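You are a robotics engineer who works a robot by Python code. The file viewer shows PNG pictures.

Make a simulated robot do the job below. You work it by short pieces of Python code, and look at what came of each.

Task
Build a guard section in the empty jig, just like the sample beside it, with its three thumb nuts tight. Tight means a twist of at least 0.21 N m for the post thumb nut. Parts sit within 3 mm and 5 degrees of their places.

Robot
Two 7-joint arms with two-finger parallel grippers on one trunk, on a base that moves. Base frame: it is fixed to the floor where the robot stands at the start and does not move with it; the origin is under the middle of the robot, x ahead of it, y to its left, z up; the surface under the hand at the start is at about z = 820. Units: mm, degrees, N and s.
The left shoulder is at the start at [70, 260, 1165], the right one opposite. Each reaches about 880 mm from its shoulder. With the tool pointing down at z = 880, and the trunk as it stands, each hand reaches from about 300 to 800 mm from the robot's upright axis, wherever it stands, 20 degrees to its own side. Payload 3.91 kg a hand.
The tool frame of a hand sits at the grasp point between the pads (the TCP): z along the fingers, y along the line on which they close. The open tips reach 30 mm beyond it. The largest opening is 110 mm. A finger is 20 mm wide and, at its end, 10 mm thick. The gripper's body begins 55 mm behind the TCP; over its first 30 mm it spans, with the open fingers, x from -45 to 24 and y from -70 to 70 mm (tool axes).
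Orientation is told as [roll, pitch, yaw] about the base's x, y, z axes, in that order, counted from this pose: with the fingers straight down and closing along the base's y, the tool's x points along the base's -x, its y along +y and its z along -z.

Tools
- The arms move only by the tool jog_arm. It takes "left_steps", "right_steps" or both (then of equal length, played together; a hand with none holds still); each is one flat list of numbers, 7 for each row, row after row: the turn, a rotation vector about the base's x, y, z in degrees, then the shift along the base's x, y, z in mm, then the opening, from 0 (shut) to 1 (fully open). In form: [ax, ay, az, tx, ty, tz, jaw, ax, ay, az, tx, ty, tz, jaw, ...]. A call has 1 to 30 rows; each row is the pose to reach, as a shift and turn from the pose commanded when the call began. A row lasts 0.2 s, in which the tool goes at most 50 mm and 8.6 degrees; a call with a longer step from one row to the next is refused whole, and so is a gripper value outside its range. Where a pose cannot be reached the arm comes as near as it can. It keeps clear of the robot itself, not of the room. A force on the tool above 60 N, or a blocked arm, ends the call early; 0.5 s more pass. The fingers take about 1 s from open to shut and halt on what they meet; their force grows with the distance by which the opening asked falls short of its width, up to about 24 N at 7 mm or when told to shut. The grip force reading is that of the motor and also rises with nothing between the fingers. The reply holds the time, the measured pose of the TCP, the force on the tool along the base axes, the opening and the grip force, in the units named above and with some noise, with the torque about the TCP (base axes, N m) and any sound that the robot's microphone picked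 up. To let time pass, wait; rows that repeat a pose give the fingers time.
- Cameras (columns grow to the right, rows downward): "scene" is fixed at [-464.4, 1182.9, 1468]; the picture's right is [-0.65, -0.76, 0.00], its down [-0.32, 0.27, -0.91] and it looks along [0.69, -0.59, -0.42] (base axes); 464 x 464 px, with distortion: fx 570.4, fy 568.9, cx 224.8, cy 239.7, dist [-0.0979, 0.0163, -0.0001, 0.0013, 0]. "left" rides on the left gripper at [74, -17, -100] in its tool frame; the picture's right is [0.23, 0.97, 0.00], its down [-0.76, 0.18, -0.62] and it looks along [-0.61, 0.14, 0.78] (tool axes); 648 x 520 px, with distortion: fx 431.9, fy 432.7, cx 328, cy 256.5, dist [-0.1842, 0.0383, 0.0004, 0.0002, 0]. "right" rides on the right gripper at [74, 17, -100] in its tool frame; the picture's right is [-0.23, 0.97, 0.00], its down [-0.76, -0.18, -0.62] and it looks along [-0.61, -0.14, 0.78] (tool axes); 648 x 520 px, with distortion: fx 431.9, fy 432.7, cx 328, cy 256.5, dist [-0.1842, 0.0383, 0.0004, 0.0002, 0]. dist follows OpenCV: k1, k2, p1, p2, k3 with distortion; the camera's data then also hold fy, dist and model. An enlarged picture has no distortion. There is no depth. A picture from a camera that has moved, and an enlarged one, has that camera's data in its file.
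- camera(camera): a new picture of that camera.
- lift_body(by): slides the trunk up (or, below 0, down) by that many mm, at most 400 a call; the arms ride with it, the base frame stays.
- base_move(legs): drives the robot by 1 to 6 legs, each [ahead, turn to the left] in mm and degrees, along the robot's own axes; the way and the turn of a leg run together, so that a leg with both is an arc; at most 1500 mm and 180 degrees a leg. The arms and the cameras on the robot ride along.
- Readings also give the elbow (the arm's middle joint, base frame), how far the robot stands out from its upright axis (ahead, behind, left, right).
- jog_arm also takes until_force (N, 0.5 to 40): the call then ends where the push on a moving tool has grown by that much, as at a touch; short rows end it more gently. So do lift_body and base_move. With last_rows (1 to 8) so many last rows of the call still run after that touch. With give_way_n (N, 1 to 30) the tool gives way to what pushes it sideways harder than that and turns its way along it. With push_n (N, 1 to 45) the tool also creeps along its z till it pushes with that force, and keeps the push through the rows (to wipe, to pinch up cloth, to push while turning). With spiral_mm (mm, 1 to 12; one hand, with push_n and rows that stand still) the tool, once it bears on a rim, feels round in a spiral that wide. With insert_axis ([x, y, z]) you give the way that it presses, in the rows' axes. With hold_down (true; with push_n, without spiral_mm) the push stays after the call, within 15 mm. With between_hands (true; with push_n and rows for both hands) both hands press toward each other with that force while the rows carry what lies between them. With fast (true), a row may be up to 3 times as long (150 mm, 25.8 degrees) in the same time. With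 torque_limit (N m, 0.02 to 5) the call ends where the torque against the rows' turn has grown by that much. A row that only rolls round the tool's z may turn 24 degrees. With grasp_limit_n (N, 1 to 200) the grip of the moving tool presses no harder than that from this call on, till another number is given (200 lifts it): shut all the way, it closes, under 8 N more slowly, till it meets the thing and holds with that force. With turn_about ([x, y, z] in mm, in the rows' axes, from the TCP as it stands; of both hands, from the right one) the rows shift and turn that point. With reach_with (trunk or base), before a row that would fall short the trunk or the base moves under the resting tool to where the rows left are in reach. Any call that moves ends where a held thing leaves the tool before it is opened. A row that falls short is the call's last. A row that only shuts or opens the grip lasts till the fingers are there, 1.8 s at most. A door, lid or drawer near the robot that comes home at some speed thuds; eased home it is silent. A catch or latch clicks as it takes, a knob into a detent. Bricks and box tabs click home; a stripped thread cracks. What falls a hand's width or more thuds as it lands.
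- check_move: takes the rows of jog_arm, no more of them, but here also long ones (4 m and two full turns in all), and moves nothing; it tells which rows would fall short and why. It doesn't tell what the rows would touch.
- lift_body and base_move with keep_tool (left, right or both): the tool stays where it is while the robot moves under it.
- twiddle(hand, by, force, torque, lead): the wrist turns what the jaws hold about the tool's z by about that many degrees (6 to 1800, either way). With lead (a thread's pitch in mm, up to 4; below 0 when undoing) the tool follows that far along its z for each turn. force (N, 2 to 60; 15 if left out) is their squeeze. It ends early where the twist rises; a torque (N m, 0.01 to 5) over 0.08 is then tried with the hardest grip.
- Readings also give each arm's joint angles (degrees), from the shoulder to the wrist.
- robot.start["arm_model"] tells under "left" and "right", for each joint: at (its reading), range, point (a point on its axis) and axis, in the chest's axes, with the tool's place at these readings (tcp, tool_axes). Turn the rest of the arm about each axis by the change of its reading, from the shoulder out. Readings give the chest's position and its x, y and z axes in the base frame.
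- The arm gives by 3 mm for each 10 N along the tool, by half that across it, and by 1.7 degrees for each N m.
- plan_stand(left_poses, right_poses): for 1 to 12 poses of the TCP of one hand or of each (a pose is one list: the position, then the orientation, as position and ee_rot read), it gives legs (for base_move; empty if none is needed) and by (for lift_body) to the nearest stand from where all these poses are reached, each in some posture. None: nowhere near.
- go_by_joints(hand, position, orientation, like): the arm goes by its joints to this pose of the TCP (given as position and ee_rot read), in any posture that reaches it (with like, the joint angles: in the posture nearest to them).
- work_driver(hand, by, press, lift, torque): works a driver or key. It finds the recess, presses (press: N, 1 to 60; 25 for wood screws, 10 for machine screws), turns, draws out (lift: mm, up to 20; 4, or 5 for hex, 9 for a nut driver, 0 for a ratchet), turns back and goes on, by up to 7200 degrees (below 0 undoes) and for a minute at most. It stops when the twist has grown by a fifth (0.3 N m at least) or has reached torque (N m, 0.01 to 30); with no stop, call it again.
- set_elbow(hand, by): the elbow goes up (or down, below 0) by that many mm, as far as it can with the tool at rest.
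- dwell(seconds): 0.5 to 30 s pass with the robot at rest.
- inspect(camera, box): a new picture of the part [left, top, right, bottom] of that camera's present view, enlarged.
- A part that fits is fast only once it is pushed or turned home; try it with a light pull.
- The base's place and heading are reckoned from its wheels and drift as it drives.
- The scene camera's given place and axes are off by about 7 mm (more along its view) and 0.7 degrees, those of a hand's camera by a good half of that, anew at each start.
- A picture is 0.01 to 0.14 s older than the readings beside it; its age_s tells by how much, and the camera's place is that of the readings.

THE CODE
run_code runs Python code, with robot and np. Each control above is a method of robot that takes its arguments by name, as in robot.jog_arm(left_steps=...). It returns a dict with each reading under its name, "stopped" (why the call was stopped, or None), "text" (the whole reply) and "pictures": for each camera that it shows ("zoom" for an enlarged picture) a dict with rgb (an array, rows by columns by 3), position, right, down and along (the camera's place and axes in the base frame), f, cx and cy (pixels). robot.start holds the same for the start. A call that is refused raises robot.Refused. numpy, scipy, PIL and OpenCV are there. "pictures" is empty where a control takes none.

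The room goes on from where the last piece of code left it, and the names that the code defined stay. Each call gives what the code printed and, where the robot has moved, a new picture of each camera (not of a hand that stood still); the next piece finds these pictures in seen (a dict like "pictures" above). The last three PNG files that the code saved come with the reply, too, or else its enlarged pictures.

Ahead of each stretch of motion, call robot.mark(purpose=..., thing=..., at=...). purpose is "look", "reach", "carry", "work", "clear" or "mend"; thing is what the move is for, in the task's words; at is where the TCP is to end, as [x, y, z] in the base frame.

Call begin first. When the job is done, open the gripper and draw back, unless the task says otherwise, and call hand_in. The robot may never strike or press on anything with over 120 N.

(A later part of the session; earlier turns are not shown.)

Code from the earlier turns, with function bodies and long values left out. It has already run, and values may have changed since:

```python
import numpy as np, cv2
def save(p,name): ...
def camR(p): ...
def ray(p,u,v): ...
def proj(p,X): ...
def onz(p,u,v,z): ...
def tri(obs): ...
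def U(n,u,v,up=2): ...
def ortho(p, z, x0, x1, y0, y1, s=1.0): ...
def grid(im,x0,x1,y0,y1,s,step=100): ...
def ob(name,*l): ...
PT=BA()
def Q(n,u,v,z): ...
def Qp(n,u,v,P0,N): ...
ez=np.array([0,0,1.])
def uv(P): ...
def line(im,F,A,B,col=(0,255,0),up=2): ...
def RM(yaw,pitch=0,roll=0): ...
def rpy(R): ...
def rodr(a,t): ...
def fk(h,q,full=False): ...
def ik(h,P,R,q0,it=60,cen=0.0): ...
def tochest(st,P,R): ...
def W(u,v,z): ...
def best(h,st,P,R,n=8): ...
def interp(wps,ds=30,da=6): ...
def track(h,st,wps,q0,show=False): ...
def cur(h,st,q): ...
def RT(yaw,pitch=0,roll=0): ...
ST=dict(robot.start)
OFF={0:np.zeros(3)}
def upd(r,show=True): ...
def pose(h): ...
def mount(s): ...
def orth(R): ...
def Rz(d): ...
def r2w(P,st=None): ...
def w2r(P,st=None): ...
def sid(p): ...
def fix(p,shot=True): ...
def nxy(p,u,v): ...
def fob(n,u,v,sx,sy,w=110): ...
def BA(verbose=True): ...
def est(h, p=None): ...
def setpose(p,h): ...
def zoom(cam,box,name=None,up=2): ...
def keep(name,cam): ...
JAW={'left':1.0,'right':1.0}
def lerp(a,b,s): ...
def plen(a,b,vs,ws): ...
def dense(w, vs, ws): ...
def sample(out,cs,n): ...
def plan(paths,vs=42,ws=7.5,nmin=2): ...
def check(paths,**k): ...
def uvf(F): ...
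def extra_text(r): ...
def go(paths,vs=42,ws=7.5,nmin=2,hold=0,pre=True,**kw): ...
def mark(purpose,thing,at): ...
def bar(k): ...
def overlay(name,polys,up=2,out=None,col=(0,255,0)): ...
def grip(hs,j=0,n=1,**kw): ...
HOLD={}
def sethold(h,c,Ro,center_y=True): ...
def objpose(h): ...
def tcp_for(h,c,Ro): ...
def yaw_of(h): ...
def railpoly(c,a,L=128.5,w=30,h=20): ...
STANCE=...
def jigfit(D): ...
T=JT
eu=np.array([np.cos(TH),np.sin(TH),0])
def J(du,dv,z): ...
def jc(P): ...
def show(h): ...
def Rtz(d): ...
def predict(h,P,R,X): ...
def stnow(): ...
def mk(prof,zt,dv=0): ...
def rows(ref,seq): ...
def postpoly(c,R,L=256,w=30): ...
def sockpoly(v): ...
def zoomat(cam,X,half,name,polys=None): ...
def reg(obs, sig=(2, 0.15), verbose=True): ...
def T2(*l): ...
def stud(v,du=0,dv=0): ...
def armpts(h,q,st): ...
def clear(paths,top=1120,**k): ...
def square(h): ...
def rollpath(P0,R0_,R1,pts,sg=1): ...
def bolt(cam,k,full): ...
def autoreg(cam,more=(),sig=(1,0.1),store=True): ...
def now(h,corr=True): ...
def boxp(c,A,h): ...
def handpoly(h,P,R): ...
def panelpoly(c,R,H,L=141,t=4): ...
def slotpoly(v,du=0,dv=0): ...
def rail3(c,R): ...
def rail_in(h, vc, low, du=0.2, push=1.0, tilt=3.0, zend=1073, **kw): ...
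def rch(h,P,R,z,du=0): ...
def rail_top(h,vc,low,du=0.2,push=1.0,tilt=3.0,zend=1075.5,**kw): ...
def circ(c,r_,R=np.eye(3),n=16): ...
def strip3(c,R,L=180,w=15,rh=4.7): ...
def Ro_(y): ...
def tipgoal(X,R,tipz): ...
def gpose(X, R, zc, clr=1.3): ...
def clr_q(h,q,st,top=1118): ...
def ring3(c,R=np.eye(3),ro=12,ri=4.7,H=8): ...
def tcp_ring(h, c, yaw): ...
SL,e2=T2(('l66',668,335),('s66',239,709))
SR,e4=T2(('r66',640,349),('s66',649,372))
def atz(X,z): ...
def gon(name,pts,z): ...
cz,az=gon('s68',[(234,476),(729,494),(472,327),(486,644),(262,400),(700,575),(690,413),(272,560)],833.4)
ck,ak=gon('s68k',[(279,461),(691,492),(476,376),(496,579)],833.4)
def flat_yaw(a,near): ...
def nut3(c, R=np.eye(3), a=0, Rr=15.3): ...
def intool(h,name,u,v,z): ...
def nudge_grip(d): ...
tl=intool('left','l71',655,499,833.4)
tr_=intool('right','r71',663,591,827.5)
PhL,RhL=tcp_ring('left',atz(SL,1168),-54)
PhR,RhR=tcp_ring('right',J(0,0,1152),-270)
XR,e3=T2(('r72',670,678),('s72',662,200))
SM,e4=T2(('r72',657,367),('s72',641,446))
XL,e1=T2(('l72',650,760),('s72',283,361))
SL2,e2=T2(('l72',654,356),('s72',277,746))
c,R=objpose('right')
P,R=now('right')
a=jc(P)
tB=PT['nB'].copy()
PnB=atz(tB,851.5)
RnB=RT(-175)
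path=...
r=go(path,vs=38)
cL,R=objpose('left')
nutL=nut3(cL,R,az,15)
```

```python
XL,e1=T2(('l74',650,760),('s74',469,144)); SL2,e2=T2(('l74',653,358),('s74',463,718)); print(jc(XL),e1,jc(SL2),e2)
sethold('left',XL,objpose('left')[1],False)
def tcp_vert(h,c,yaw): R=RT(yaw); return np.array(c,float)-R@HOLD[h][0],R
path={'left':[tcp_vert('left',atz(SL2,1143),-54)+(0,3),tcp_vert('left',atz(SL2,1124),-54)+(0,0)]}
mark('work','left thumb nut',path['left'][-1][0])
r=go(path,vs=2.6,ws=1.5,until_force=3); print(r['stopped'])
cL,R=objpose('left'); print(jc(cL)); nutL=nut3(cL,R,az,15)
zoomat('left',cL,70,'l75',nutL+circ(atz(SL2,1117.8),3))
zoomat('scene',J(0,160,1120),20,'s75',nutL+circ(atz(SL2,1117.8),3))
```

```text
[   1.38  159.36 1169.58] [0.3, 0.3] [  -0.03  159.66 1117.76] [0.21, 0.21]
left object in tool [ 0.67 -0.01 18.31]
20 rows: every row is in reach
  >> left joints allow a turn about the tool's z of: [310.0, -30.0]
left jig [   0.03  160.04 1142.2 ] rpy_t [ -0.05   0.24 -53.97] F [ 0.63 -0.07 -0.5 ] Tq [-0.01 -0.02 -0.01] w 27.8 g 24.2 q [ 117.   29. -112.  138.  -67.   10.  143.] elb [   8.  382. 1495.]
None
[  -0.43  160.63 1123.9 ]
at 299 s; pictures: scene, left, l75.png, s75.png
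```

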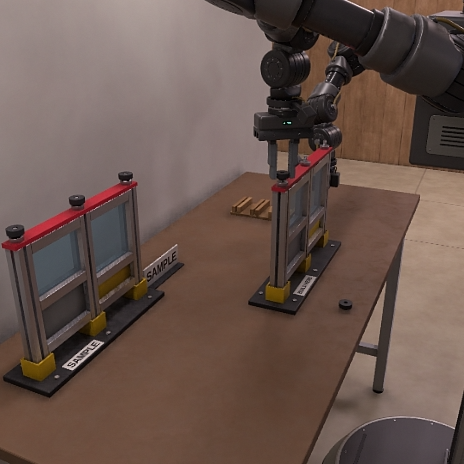

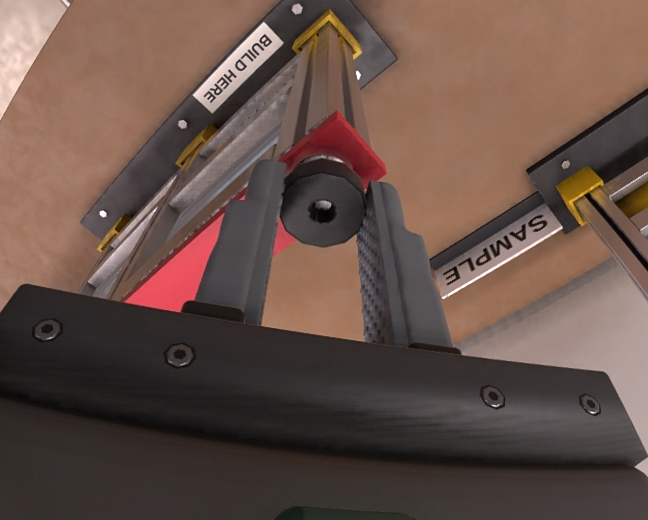

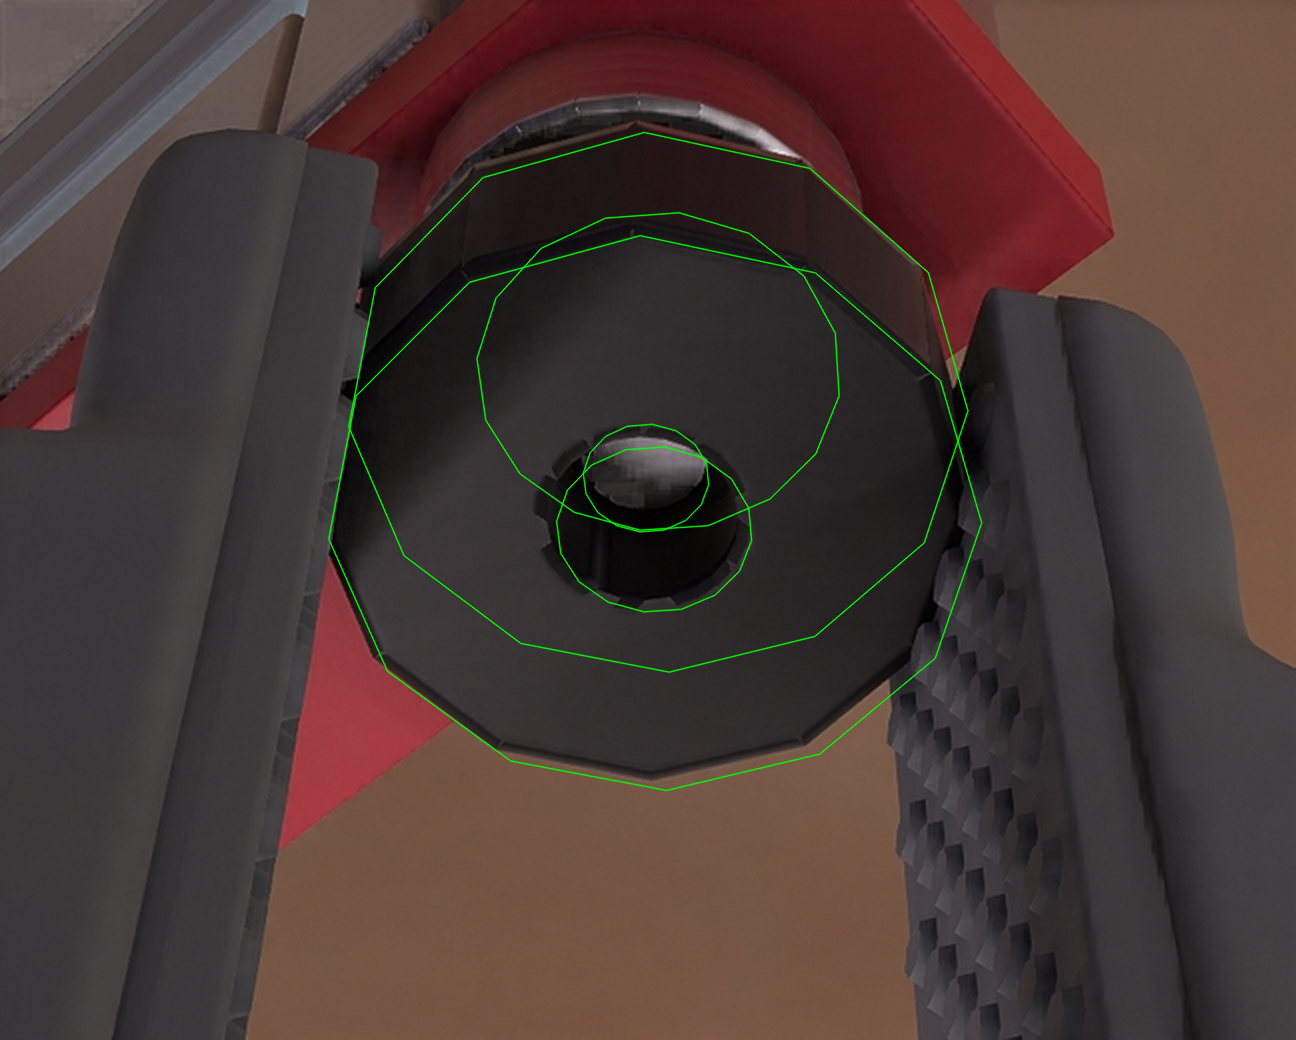

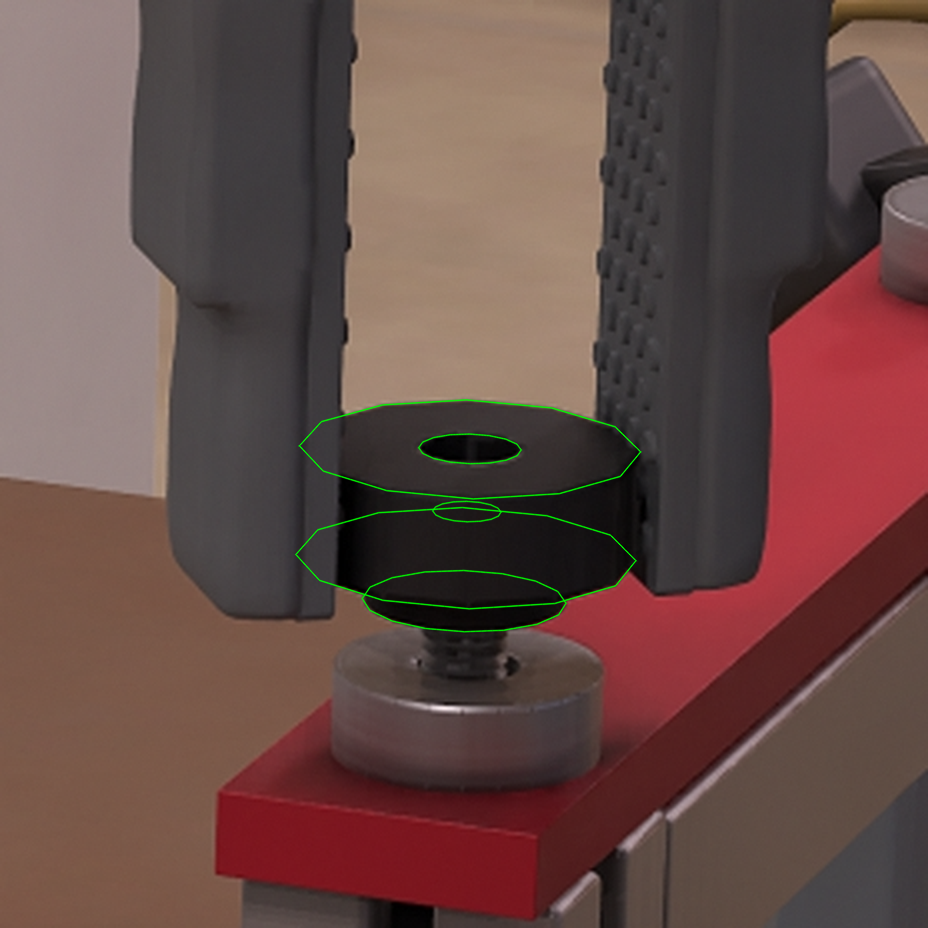

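```python
r=upd(robot.jog_arm(left_steps=[x for i in range(1,8) for x in (0,0,0,0,0,-1.0*i,0)],until_force=3)); extra_text(r); show('left'); print(r['stopped'])
cL,R=objpose('left'); print(jc(cL)); nutL=nut3(cL,R,az,15)
zoomat('scene',J(0,160,1120),20,'s76',nutL+circ(atz(SL2,1117.8),3))
```

```text
STOPPED: stopped in row 3 (left hand): the force on the tool changed by as much as was asked; the commanded pose now lies on the row's line, as far along as the tool got
  >> left joints allow a turn about the tool's z of: [310.0, -30.0]
  >> stopped in row 3 (left hand): the force on the tool changed by as much as was asked; the commanded pose now lies on the row's line, as far along as the tool got
left jig [   0.51  160.59 1140.82] rpy_t [ -0.1    0.22 -54.  ] F [0.58 0.06 0.3 ] Tq [-0.01  0.04  0.01] w 27.8 g 24.3 q [ 117.   28. -112.  138.  -67.    9.  143.] elb [   7.  379. 1490.]
stopped in row 3 (left hand): the force on the tool changed by as much as was asked; the commanded pose now lies on the row's line, as far along as the tool got
[   0.04  161.16 1122.52]
at 300 s; pictures: scene, s76.png
```

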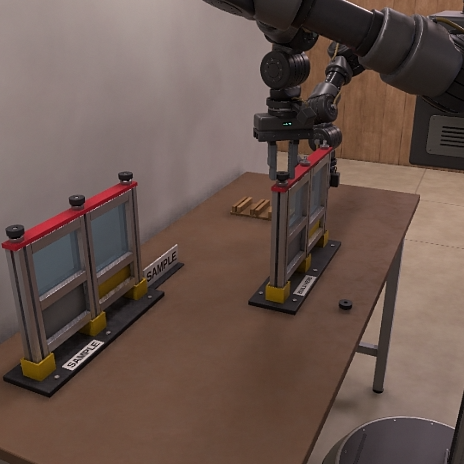

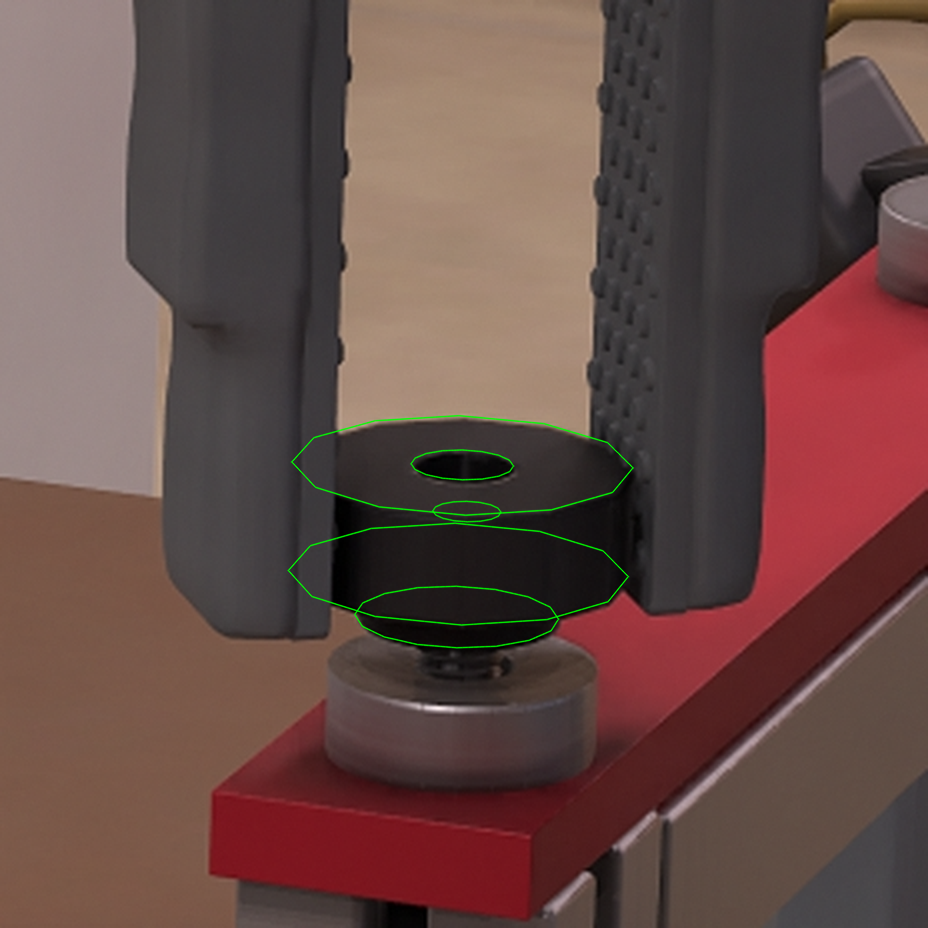

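```python
def nutturn(h,deg,push=3,tq=0.2,step=22):
    P,R=now(h,False); ax=Rz(-OFF[STANCE][2])@R[:,2]; ax=np.array([0,0,-1.0])
    t=HOLD[h][0]; about=Rz(-OFF[STANCE][2])@(R@t)
    n=int(np.ceil(deg/step))+1; w=np.minimum(1,np.minimum((np.arange(n)+1)/2,(n-np.arange(n))/2)); s=np.cumsum(w)/w.sum()*deg
    st_=[float(round(x,3)) for a in s for x in (*(ax*a),0,0,0,0)]
    r=upd(robot.jog_arm(**{h+'_steps':st_},push_n=push,torque_limit=tq,turn_about=[float(round(x,2)) for x in about])); extra_text(r); show(h); print(r['stopped']); return r
r=nutturn('left',285)
print(r['text'])
cL,R=objpose('left'); print(jc(cL)); nutL=nut3(cL,R,az,15)
zoomat('scene',J(0,160,1120),20,'s77',circ(J(0,160,1122.3),4.5)+circ(J(0,160,1108.3),9))
```

```text
>> left joints allow a turn about the tool's z of: [30.0, -310.0]
left jig [   0.14  162.34 1138.62] rpy_t [-0.25  0.2  20.82] F [0.44 0.24 3.4 ] Tq [0.05 0.01 0.02] w 27.8 g 23.8 q [ 106.   31.  -97.  139.  -80.   10. -142.] elb [  23.  396. 1439.]
None
clock: 303.2
left_position: [314.8, 361.2, 1138.8]
left_ee_rot: [-0.3, 0.1, 45.4]
left_contact_force: [0.3, 0.4, 3.4]
left_torque: [0.04, 0.03, 0.02]
left_width: 27.8
left_grip_force: 23.8
left_joint angles: [106.4, 31.4, -97.3, 138.9, -79.9, 10.1, -141.9]
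left_elbow: [238.3, 584.5, 1439.2]
right_position: [524.3, -28.6, 902.4]
right_ee_rot: [-0.3, -0.3, -150.5]
right_contact_force: [-0.8, -0.1, -0.3]
right_torque: [0.03, 0.01, 0.0]
right_width: 49.5
right_grip_force: 0.1
right_joint angles: [84.1, 32.8, -124.5, 114.4, -56.4, -18.8, -17.4]
right_elbow: [605.1, -212.4, 1296.0]
left joints allow a turn about the tool's z of: [30.0, -310.0]
trunk travel left (down, up): [-857.0, 83.0]
robot x, y, heading: [57.4, 23.3, 25.1]
stands out: [505.0, 284.0, 498.0, 522.0]
chest position: [56.8, 25.2, 1347.1]
chest axes: [[0.9081, 0.4187, 0.0], [-0.4187, 0.9081, 0.0001], [0.0, -0.0001, 1.0]]
[  -0.51  162.   1120.32]
at 303 s; pictures: scene, left, s77.png
```

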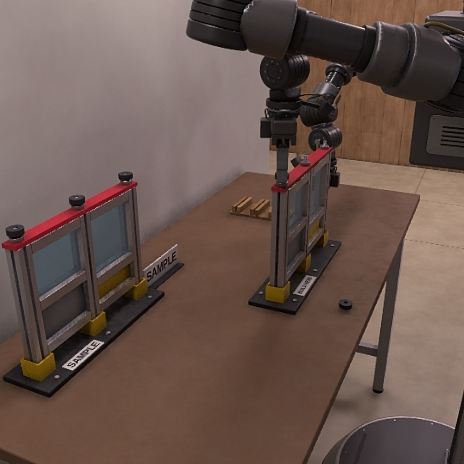

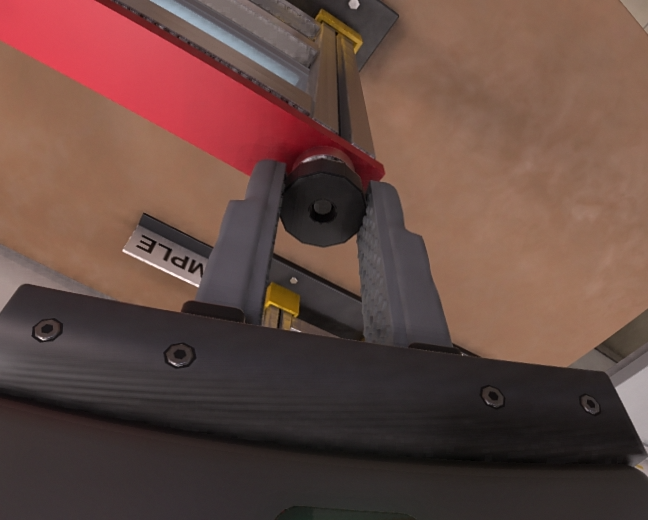

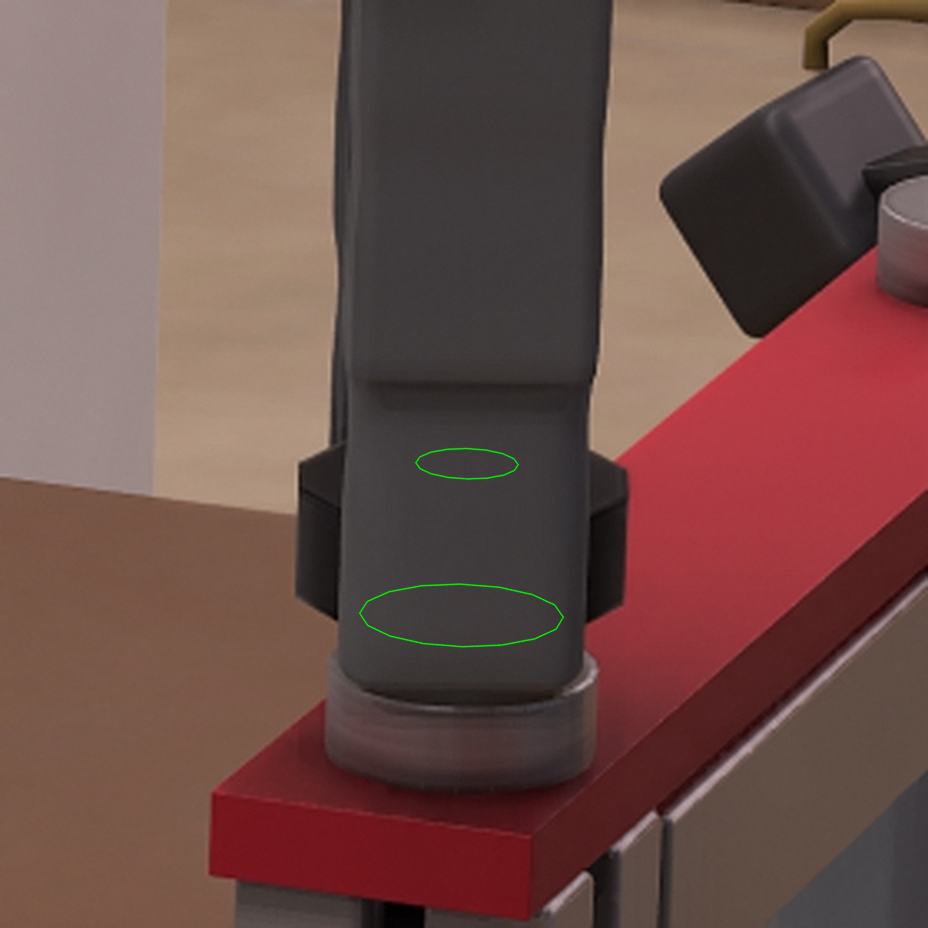

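```python
mark('work','left thumb nut',now('left')[0]-3*ez)
r=upd(robot.twiddle(hand='left',by=1500,force=15,torque=0.3,lead=1.25)); print(r['text']); show('left'); JAW['left']=ST['left_width']/110
zoomat('scene',J(0,160,1115),20,'s78',circ(J(0,160,1118),4.5)+circ(J(0,160,1104),9))
zoomat('left',J(0,160,1118),70,'l78',[])
```

```text
STOPPED: the twist at the wrist rose to the torque asked for
clock: 375.0
left_position: [314.8, 359.3, 1136.1]
left_ee_rot: [0.2, 0.1, 176.6]
left_contact_force: [0.1, -0.1, -0.3]
left_mean force: [0.07, -0.02, -0.01]
left_torque: [0.01, -0.02, 0.01]
left_width: 43.3
left_grip_force: 0.1
left_joint angles: [102.0, 31.4, -91.9, 139.1, -84.8, 9.9, -10.2]
left_elbow: [238.9, 582.7, 1417.8]
right_position: [524.4, -28.5, 902.3]
right_ee_rot: [-0.3, -0.3, -150.5]
right_contact_force: [-0.6, 0.6, 0.1]
right_mean force: [-0.06, 0.0, -0.1]
right_torque: [0.01, -0.02, -0.05]
right_width: 49.5
right_grip_force: 0.1
right_joint angles: [84.1, 32.8, -124.5, 114.4, -56.4, -18.8, -17.4]
right_elbow: [605.1, -212.4, 1296.0]
trunk travel left (down, up): [-857.0, 83.0]
robot x, y, heading: [57.4, 23.3, 25.1]
stands out: [505.0, 284.0, 495.0, 522.0]
chest position: [56.9, 25.4, 1347.1]
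chest axes: [[0.9081, 0.4187, -0.0002], [-0.4187, 0.9081, 0.0], [0.0002, 0.0001, 1.0]]
fingers rolled: 994.0
strokes: 8
stopped: the twist at the wrist rose to the torque asked for
left jig [  -0.71  160.05 1135.22] rpy_t [  0.21   0.1  152.01] F [ 0.05 -0.13 -0.3 ] Tq [ 0.   -0.02  0.01] w 43.3 g 0.1 q [102.  31. -92. 139. -85.  10. -10.] elb [  23.  394. 1418.]
at 375 s; pictures: scene, left, s78.png, l78.png
```

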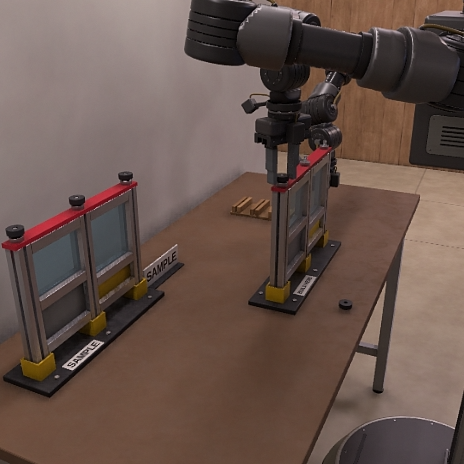

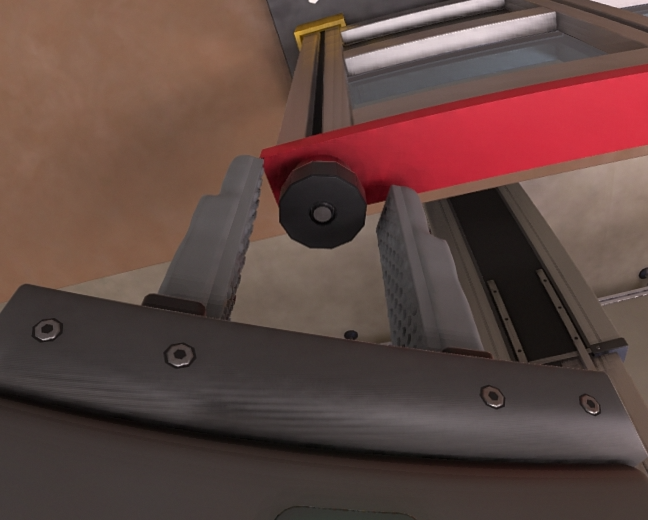

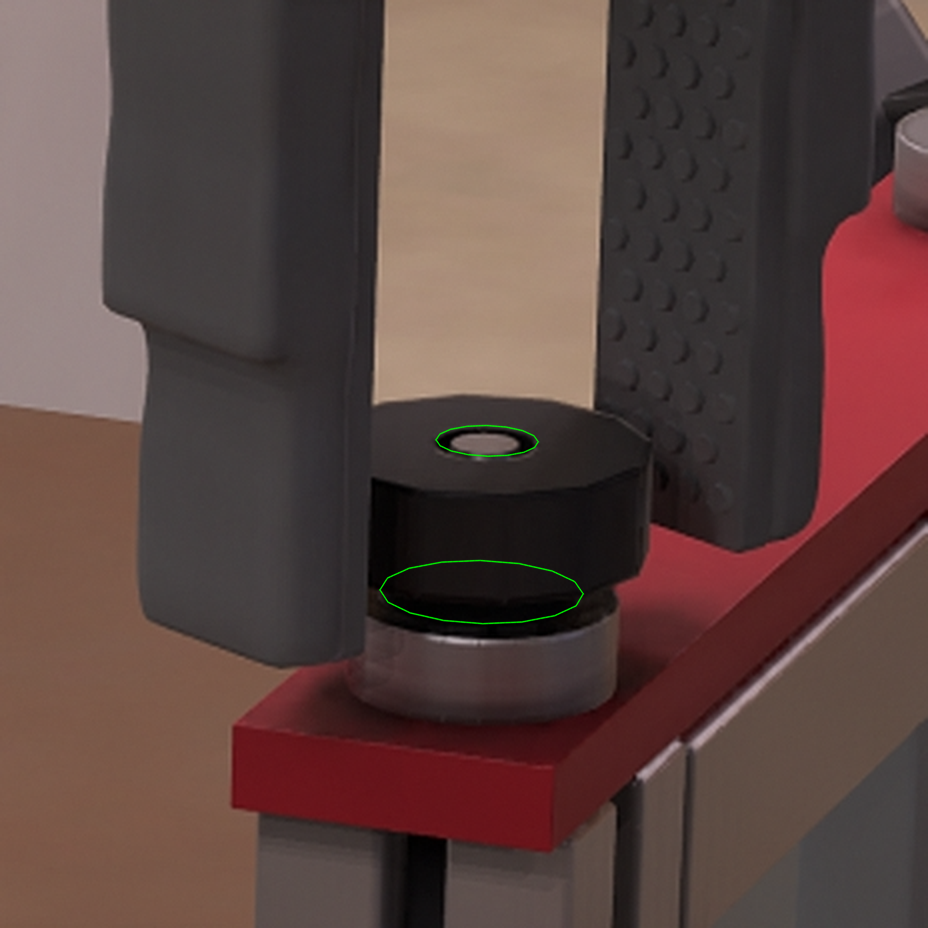

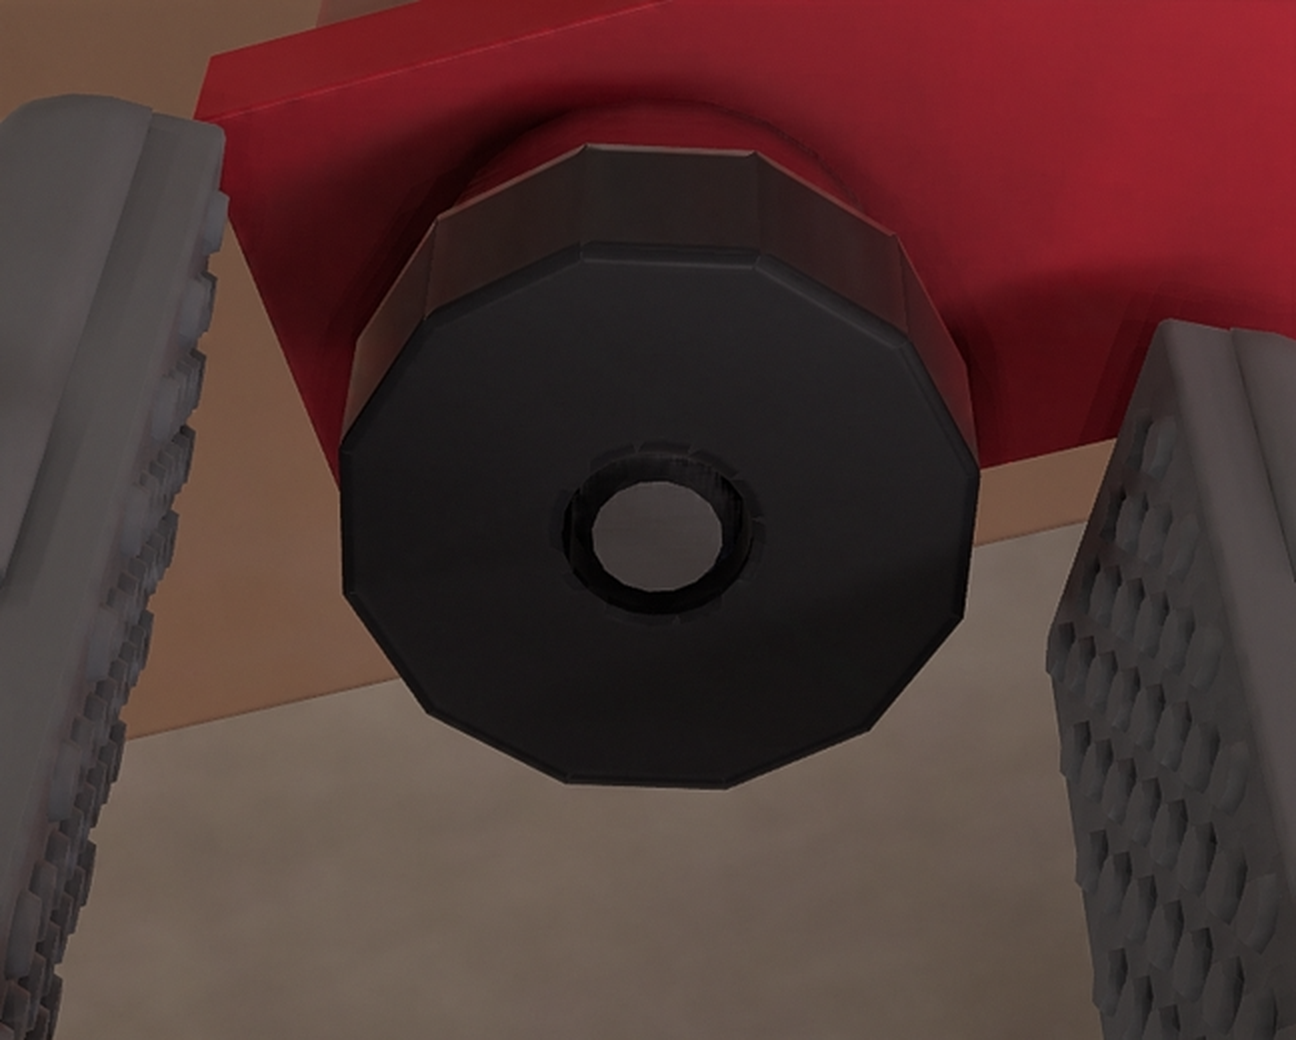

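```python
cBn,aB=gon('r74',[(362,556),(967,517),(645,234),(686,806),(420,691),(920,371),(537,781),(803,265),(929,660),(388,407)],833.4)
yB=flat_yaw(aB,-165); yk=flat_yaw(ak,-90); print(yB,yk)
P,R=now('left'); a=jc(P)
Rnk=RT(yk); Pnk=J(ck[0],ck[1],851.5)
for wps in ([(J(a[0],a[1],1172),RT(-208),0.4,18),(J(-25,70,1175),RT(-170),0.42,40),(J(-95,0,1140),RT(-130),0.44,50),(J(-115,30,990),RT(-100),0.46,60),(Pnk+45*ez,Rnk,0.46,12),(Pnk,Rnk,0.4,0)],
            [(J(a[0],a[1],1172),RT(-208),0.4,18),(J(0,300,1175),RT(-160),0.42,60),(J(-50,370,1050),RT(-120),0.44,60),(J(-110,300,930),RT(-100),0.46,60),(Pnk+45*ez,Rnk,0.46,12),(Pnk,Rnk,0.4,0)]):
    clear({'left':wps},vs=36); check({'left':wps},vs=36)
```

```text
r74 centre [  29.82 -279.15] R [15.06 14.97 15.07 15.02 15.07 14.93 15.09 15.11 14.95 14.87] corner angle -4.004636566899099
-169.0046365668991 -88.94026729141305
  left clearance (-3, 'fore', 'row', 22, 'post', np.int64(165)) ik err 0.0 q end [  67.   11. -130.  128.  -67.  -45.  117.] J5 [ -97.  100. 1097.]
23 rows: every row is in reach
  left clearance (-1, 'fore', 'row', 24, 'post', np.int64(165)) ik err 0.0 q end [  65.   13. -128.  128.  -70.  -45.  117.] J5 [ -97.  100. 1096.]
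25 rows: every row is in reach
at 375 s; pictures: scene
```

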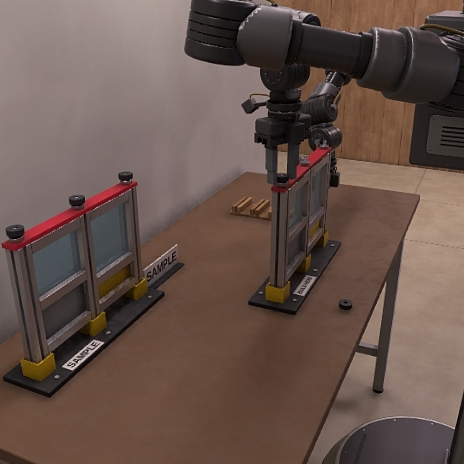

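```python
st=stnow()
for h,yaw,q0 in (('left',yk,[70,30,-125,125,-58,-35,110]),('right',yk-180,[75,0,-125,110,-58,-20,130])):
  for du,dv in ((0,0),(-60,0),(-100,0),(-140,0),(-180,0)):
    for z in (1347,1425):
        s=(st[0]+du*eu[0],st[1]+du*eu[1],st[2],z); out=[]
        for dz in (45,0):
            q=np.array(q0,float)
            for _ in range(4): q,e=ik(h,*tochest(s,Pnk+dz*ez,RT(yaw)),q,cen=0.05)
            out.append((round(e,1),clr_q(h,q,s)))
        print(h,du,z,out,q.round(),jc(armpts(h,q,s)[2][1]).round())
```

```text
left 0 1347 [(np.float64(0.0), (18, 'fore')), (np.float64(0.0), (-9, 'fore'))] [  65.   13. -127.  128.  -71.  -45.  117.] [  26.  284. 1173.]
left 0 1425 [(np.float64(0.0), (21, 'fore')), (np.float64(0.0), (11, 'fore'))] [  52.   20. -121.  112.  -61.  -49.   90.] [ -26.  328. 1190.]
left -60 1347 [(np.float64(0.0), (41, 'fore')), (np.float64(0.0), (19, 'fore'))] [  68.   18. -121.  121.  -67.  -37.  102.] [ -31.  319. 1195.]
left -60 1425 [(np.float64(0.0), (35, 'J5')), (np.float64(0.0), (27, 'J5'))] [  57.   21. -119.  106.  -58.  -41.   83.] [ -69.  334. 1215.]
left -100 1347 [(np.float64(0.0), (50, 'J5')), (np.float64(0.0), (36, 'J5'))] [  70.   20. -119.  116.  -64.  -32.   94.] [ -68.  330. 1209.]
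left -100 1425 [(np.float64(0.0), (41, 'J5')), (np.float64(0.0), (33, 'J5'))] [  60.   21. -118.  101.  -56.  -35.   78.] [ -99.  333. 1229.]
left -140 1347 [(np.float64(0.0), (55, 'J5')), (np.float64(0.0), (42, 'J5'))] [  72.   21. -117.  109.  -63.  -27.   87.] [-105.  334. 1220.]
left -140 1425 [(np.float64(0.0), (48, 'J5')), (np.float64(0.0), (40, 'J5'))] [  62.   20. -117.   95.  -55.  -30.   73.] [-131.  328. 1240.]
left -180 1347 [(np.float64(0.0), (60, 'J5')), (np.float64(0.0), (49, 'J5'))] [  73.   21. -116.  102.  -61.  -22.   81.] [-141.  332. 1229.]
left -180 1425 [(np.float64(0.0), (55, 'J5')), (np.float64(0.0), (47, 'J5'))] [  64.   19. -117.   89.  -54.  -24.   69.] [-163.  320. 1250.]
right 0 1347 [(np.float64(24.3), (-18, 'elbow')), (np.float64(15.9), (-21, 'elbow'))] [  49.  -23. -101.   78.  -84.  -38.  100.] [ -55. -120. 1121.]
right 0 1425 [(np.float64(8.3), (24, 'elbow')), (np.float64(0.0), (14, 'J5'))] [ 31. -23. -86.  57. -76. -59.  69.] [-129. -122. 1137.]
right -60 1347 [(np.float64(13.0), (19, 'elbow')), (np.float64(7.7), (27, 'elbow'))] [ 51. -23. -95.  68. -84. -37.  90.] [-105. -120. 1132.]
right -60 1425 [(np.float64(2.8), (25, 'J5')), (np.float64(0.0), (21, 'J5'))] [ 35. -23. -80.  50. -71. -58.  56.] [-168. -122. 1150.]
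right -100 1347 [(np.float64(8.3), (50, 'elbow')), (np.float64(5.2), (28, 'J5'))] [ 51. -23. -89.  60. -84. -40.  79.] [-144. -120. 1134.]
right -100 1425 [(np.float64(2.7), (23, 'J5')), (np.float64(0.0), (31, 'J5'))] [ 34. -23. -70.  45. -64. -63.  40.] [-208. -123. 1150.]
right -140 1347 [(np.float64(6.6), (54, 'J5')), (np.float64(14.1), (33, 'J5'))] [ 53. -23. -88.  53. -81. -36.  71.] [-174. -120. 1146.]
right -140 1425 [(np.float64(0.0), (74, 'J5')), (np.float64(0.0), (56, 'J5'))] [ 30. -23. -56.  43. -49. -72.  15.] [-258. -125. 1142.]
right -180 1347 [(np.float64(8.6), (55, 'J5')), (np.float64(21.0), (37, 'J5'))] [ 54. -23. -83.  45. -78. -37.  61.] [-210. -120. 1152.]
right -180 1425 [(np.float64(5.7), (87, 'J6')), (np.float64(11.7), (87, 'J6'))] [ 25. -23. -46.  47. -22. -79. -19.] [-320. -128. 1127.]
at 375 s; pictures: none, as the robot has not moved
```

```python
P,R=now('left'); a=jc(P)
tB=J(cBn[0],cBn[1],833.4); RnB=RT(yB); PnB=atz(tB,851.5)
path={'left':[(P+45*ez,R,JAW['left'],0)],'right':[(PnB,RnB,0.38,0)]}
clear(path,vs=14)
mark('reach','right thumb nut',PnB)
r=go(path,vs=14)
zoomat('right',tB,70,'r79',nut3(tB,a=aB,Rr=15)+[[now('right')[0]+now('right')[1][:,2]*s for s in (10,40)]])
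```

```text
left clearance (114, 'ring', 'row', 0, 'post', np.int64(150)) ik err 0.0 q end [ 120.   31. -106.  139.  -70.   17.  -11.] J5 [ -22.  168. 1445.]
  right clearance (52, 'J6', 'row', 4, 'post', np.int64(-165)) ik err 0.0 q end [  73.   34. -117.  106.  -58.  -23.  -31.] J5 [  59. -290. 1113.]
6 rows: every row is in reach
  >> left joints allow a turn about the tool's z of: [160.0, -180.0]
  >> right joints allow a turn about the tool's z of: [210.0, -150.0]
left jig [  -1.68  160.66 1181.06] rpy_t [  0.24   0.12 151.97] F [0.48 0.33 0.1 ] Tq [-0.01 -0.    0.02] w 43.3 g 0.1 q [ 116.   31. -100.  139.  -75.   17.  -10.] elb [   1.  397. 1488.]
right jig [  29.69 -278.42  851.41] rpy_t [   0.09   -0.16 -169.28] F [ 0.14 -0.17  0.2 ] Tq [-0.01  0.02  0.01] w 41.5 g 0.0 q [  77.   31. -124.  107.  -53.  -21.  -29.] elb [  19. -468. 1256.]
at 377 s; pictures: scene, right, left, r79.png
```

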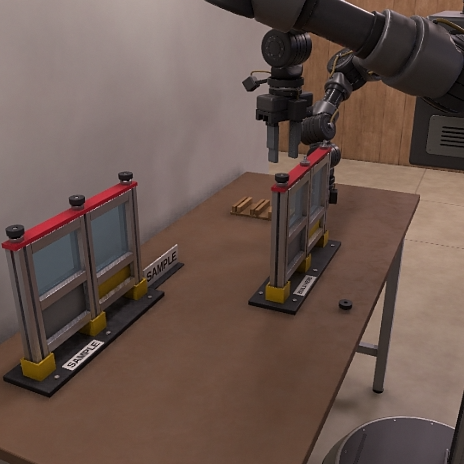

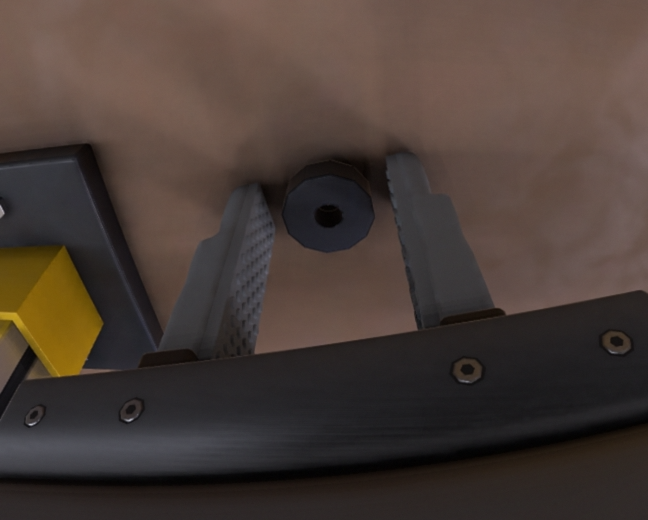

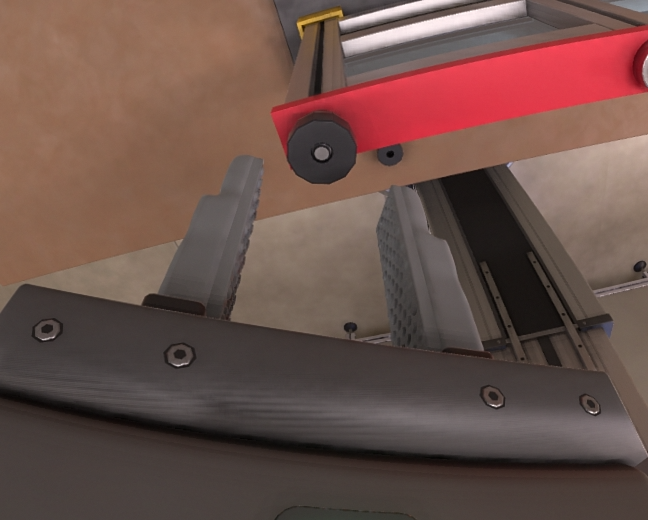

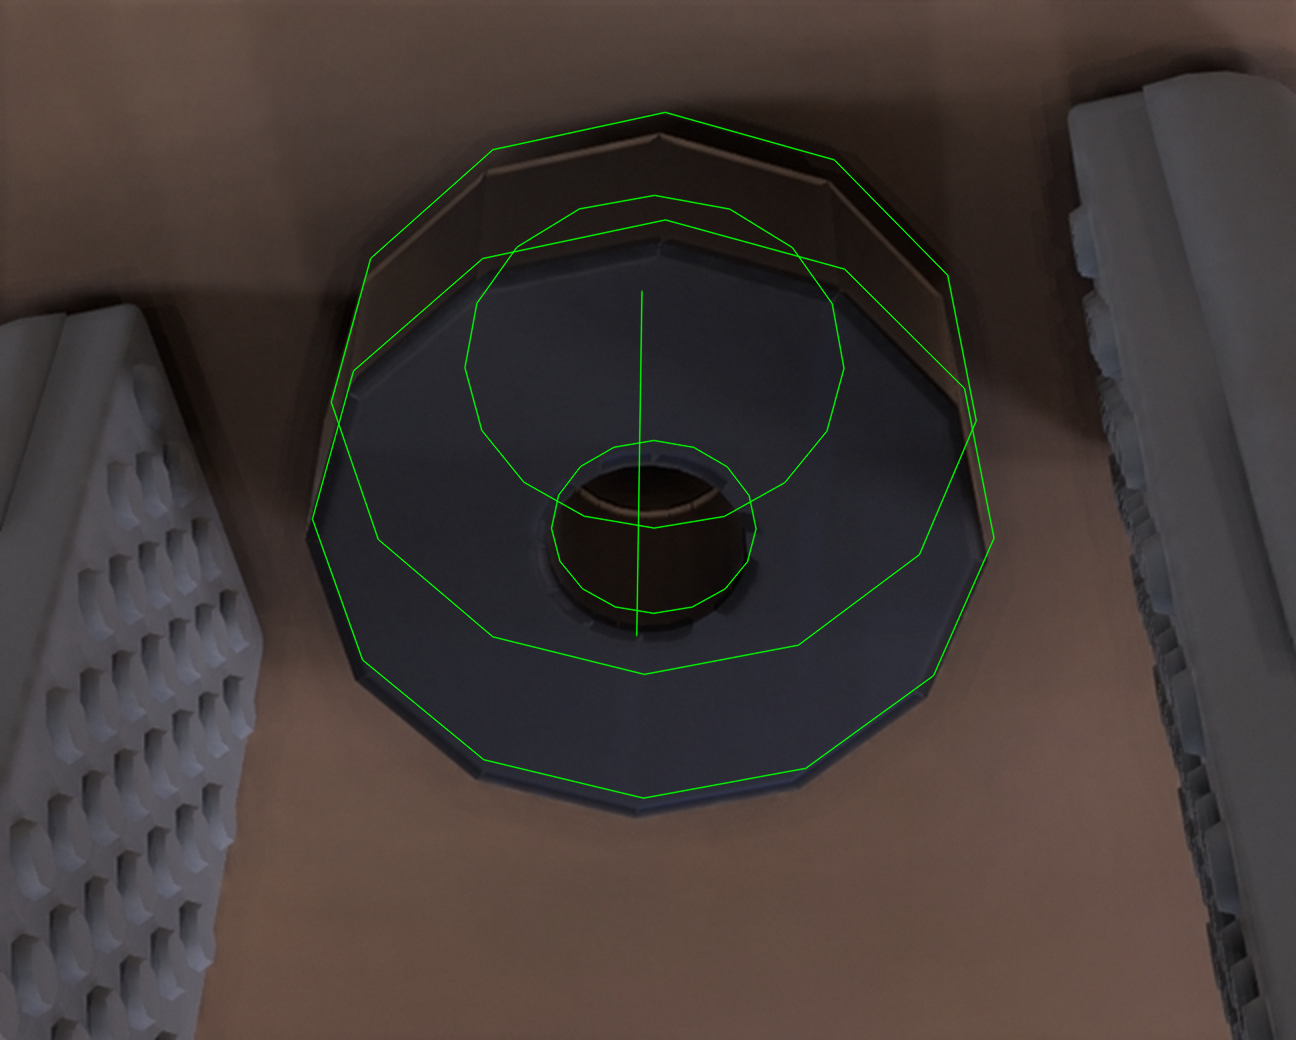

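```python
tr_=intool('right','r79',647,546,833.4); print(tr_)
r=nudge_grip({'right':tr_})
sethold('right',tB,np.eye(3)); HOLD['right']=(np.array([0,0,HOLD['right'][0][2]]),HOLD['right'][1])
PhR,RhR=tcp_vert('right',atz(SR,1168),-25)
if 26.5<ST['right_width']<30:
    mark('carry','right thumb nut',PhR)
    r=go({'right':[(now('right')[0]+22*ez,now('right')[1],0,0)]},vs=8)
    if ST['right_width']>26.5:
        path={'right':[tcp_vert('right',J(35,-285,1030),-140)+(0,50),tcp_vert('right',J(25,-255,1172),-85)+(0,50),(PhR,RhR,0,0)]}
        clear(path,vs=32)
        r=go(path,vs=32)
        autoreg('right')
        cR,R=objpose('right'); print(jc(cR)); nutR=nut3(cR,R,aB,15)
        zoomat('right',J(0,-160,1146),85,'r80',nutR+circ(atz(SR,1117.8),3))
        zoomat('scene',J(0,-160,1140),18,'s80',nutR+circ(atz(SR,1117.8),3))
```

```text
[-0.81  0.23 18.01]
  >> right joints allow a turn about the tool's z of: [210.0, -150.0]
right jig [  28.42 -278.97  851.39] rpy_t [   0.11   -0.15 -169.31] F [ 0.18 -0.08  0.2 ] Tq [-0.03  0.   -0.01] w 27.4 g 24.5 q [  77.   31. -124.  107.  -53.  -22.  -29.] elb [  21. -467. 1254.]
right object in tool [ 1.39  0.   17.99]
5 rows: every row is in reach
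  >> right joints allow a turn about the tool's z of: [200.0, -150.0]
right jig [  30.09 -279.53  872.3 ] rpy_t [   0.06   -0.22 -169.38] F [ 0.54 -0.03 -1.  ] Tq [-0.03 -0.01  0.02] w 27.4 g 23.6 q [  80.   32. -124.  110.  -55.  -21.  -26.] elb [  25. -475. 1273.]
  right clearance (53, 'J6', 'row', 0, 'post', np.int64(-165)) ik err 0.0 q end [ 123.   18. -107.  134.  -64.   18. -130.] J5 [ -21. -171. 1450.]
23 rows: every row is in reach
  >> right joints allow a turn about the tool's z of: [300.0, -40.0]
right jig [   0.58 -159.61 1187.55] rpy_t [ -0.15   0.45 -24.65] F [-0.64  0.29 -0.1 ] Tq [-0.03  0.    0.01] w 27.4 g 24.0 q [ 120.   19. -104.  134.  -67.   18. -130.] elb [  19. -389. 1526.]
[   0.43 -159.59 1169.56]
at 384 s; pictures: scene, right, r80.png, s80.png
```

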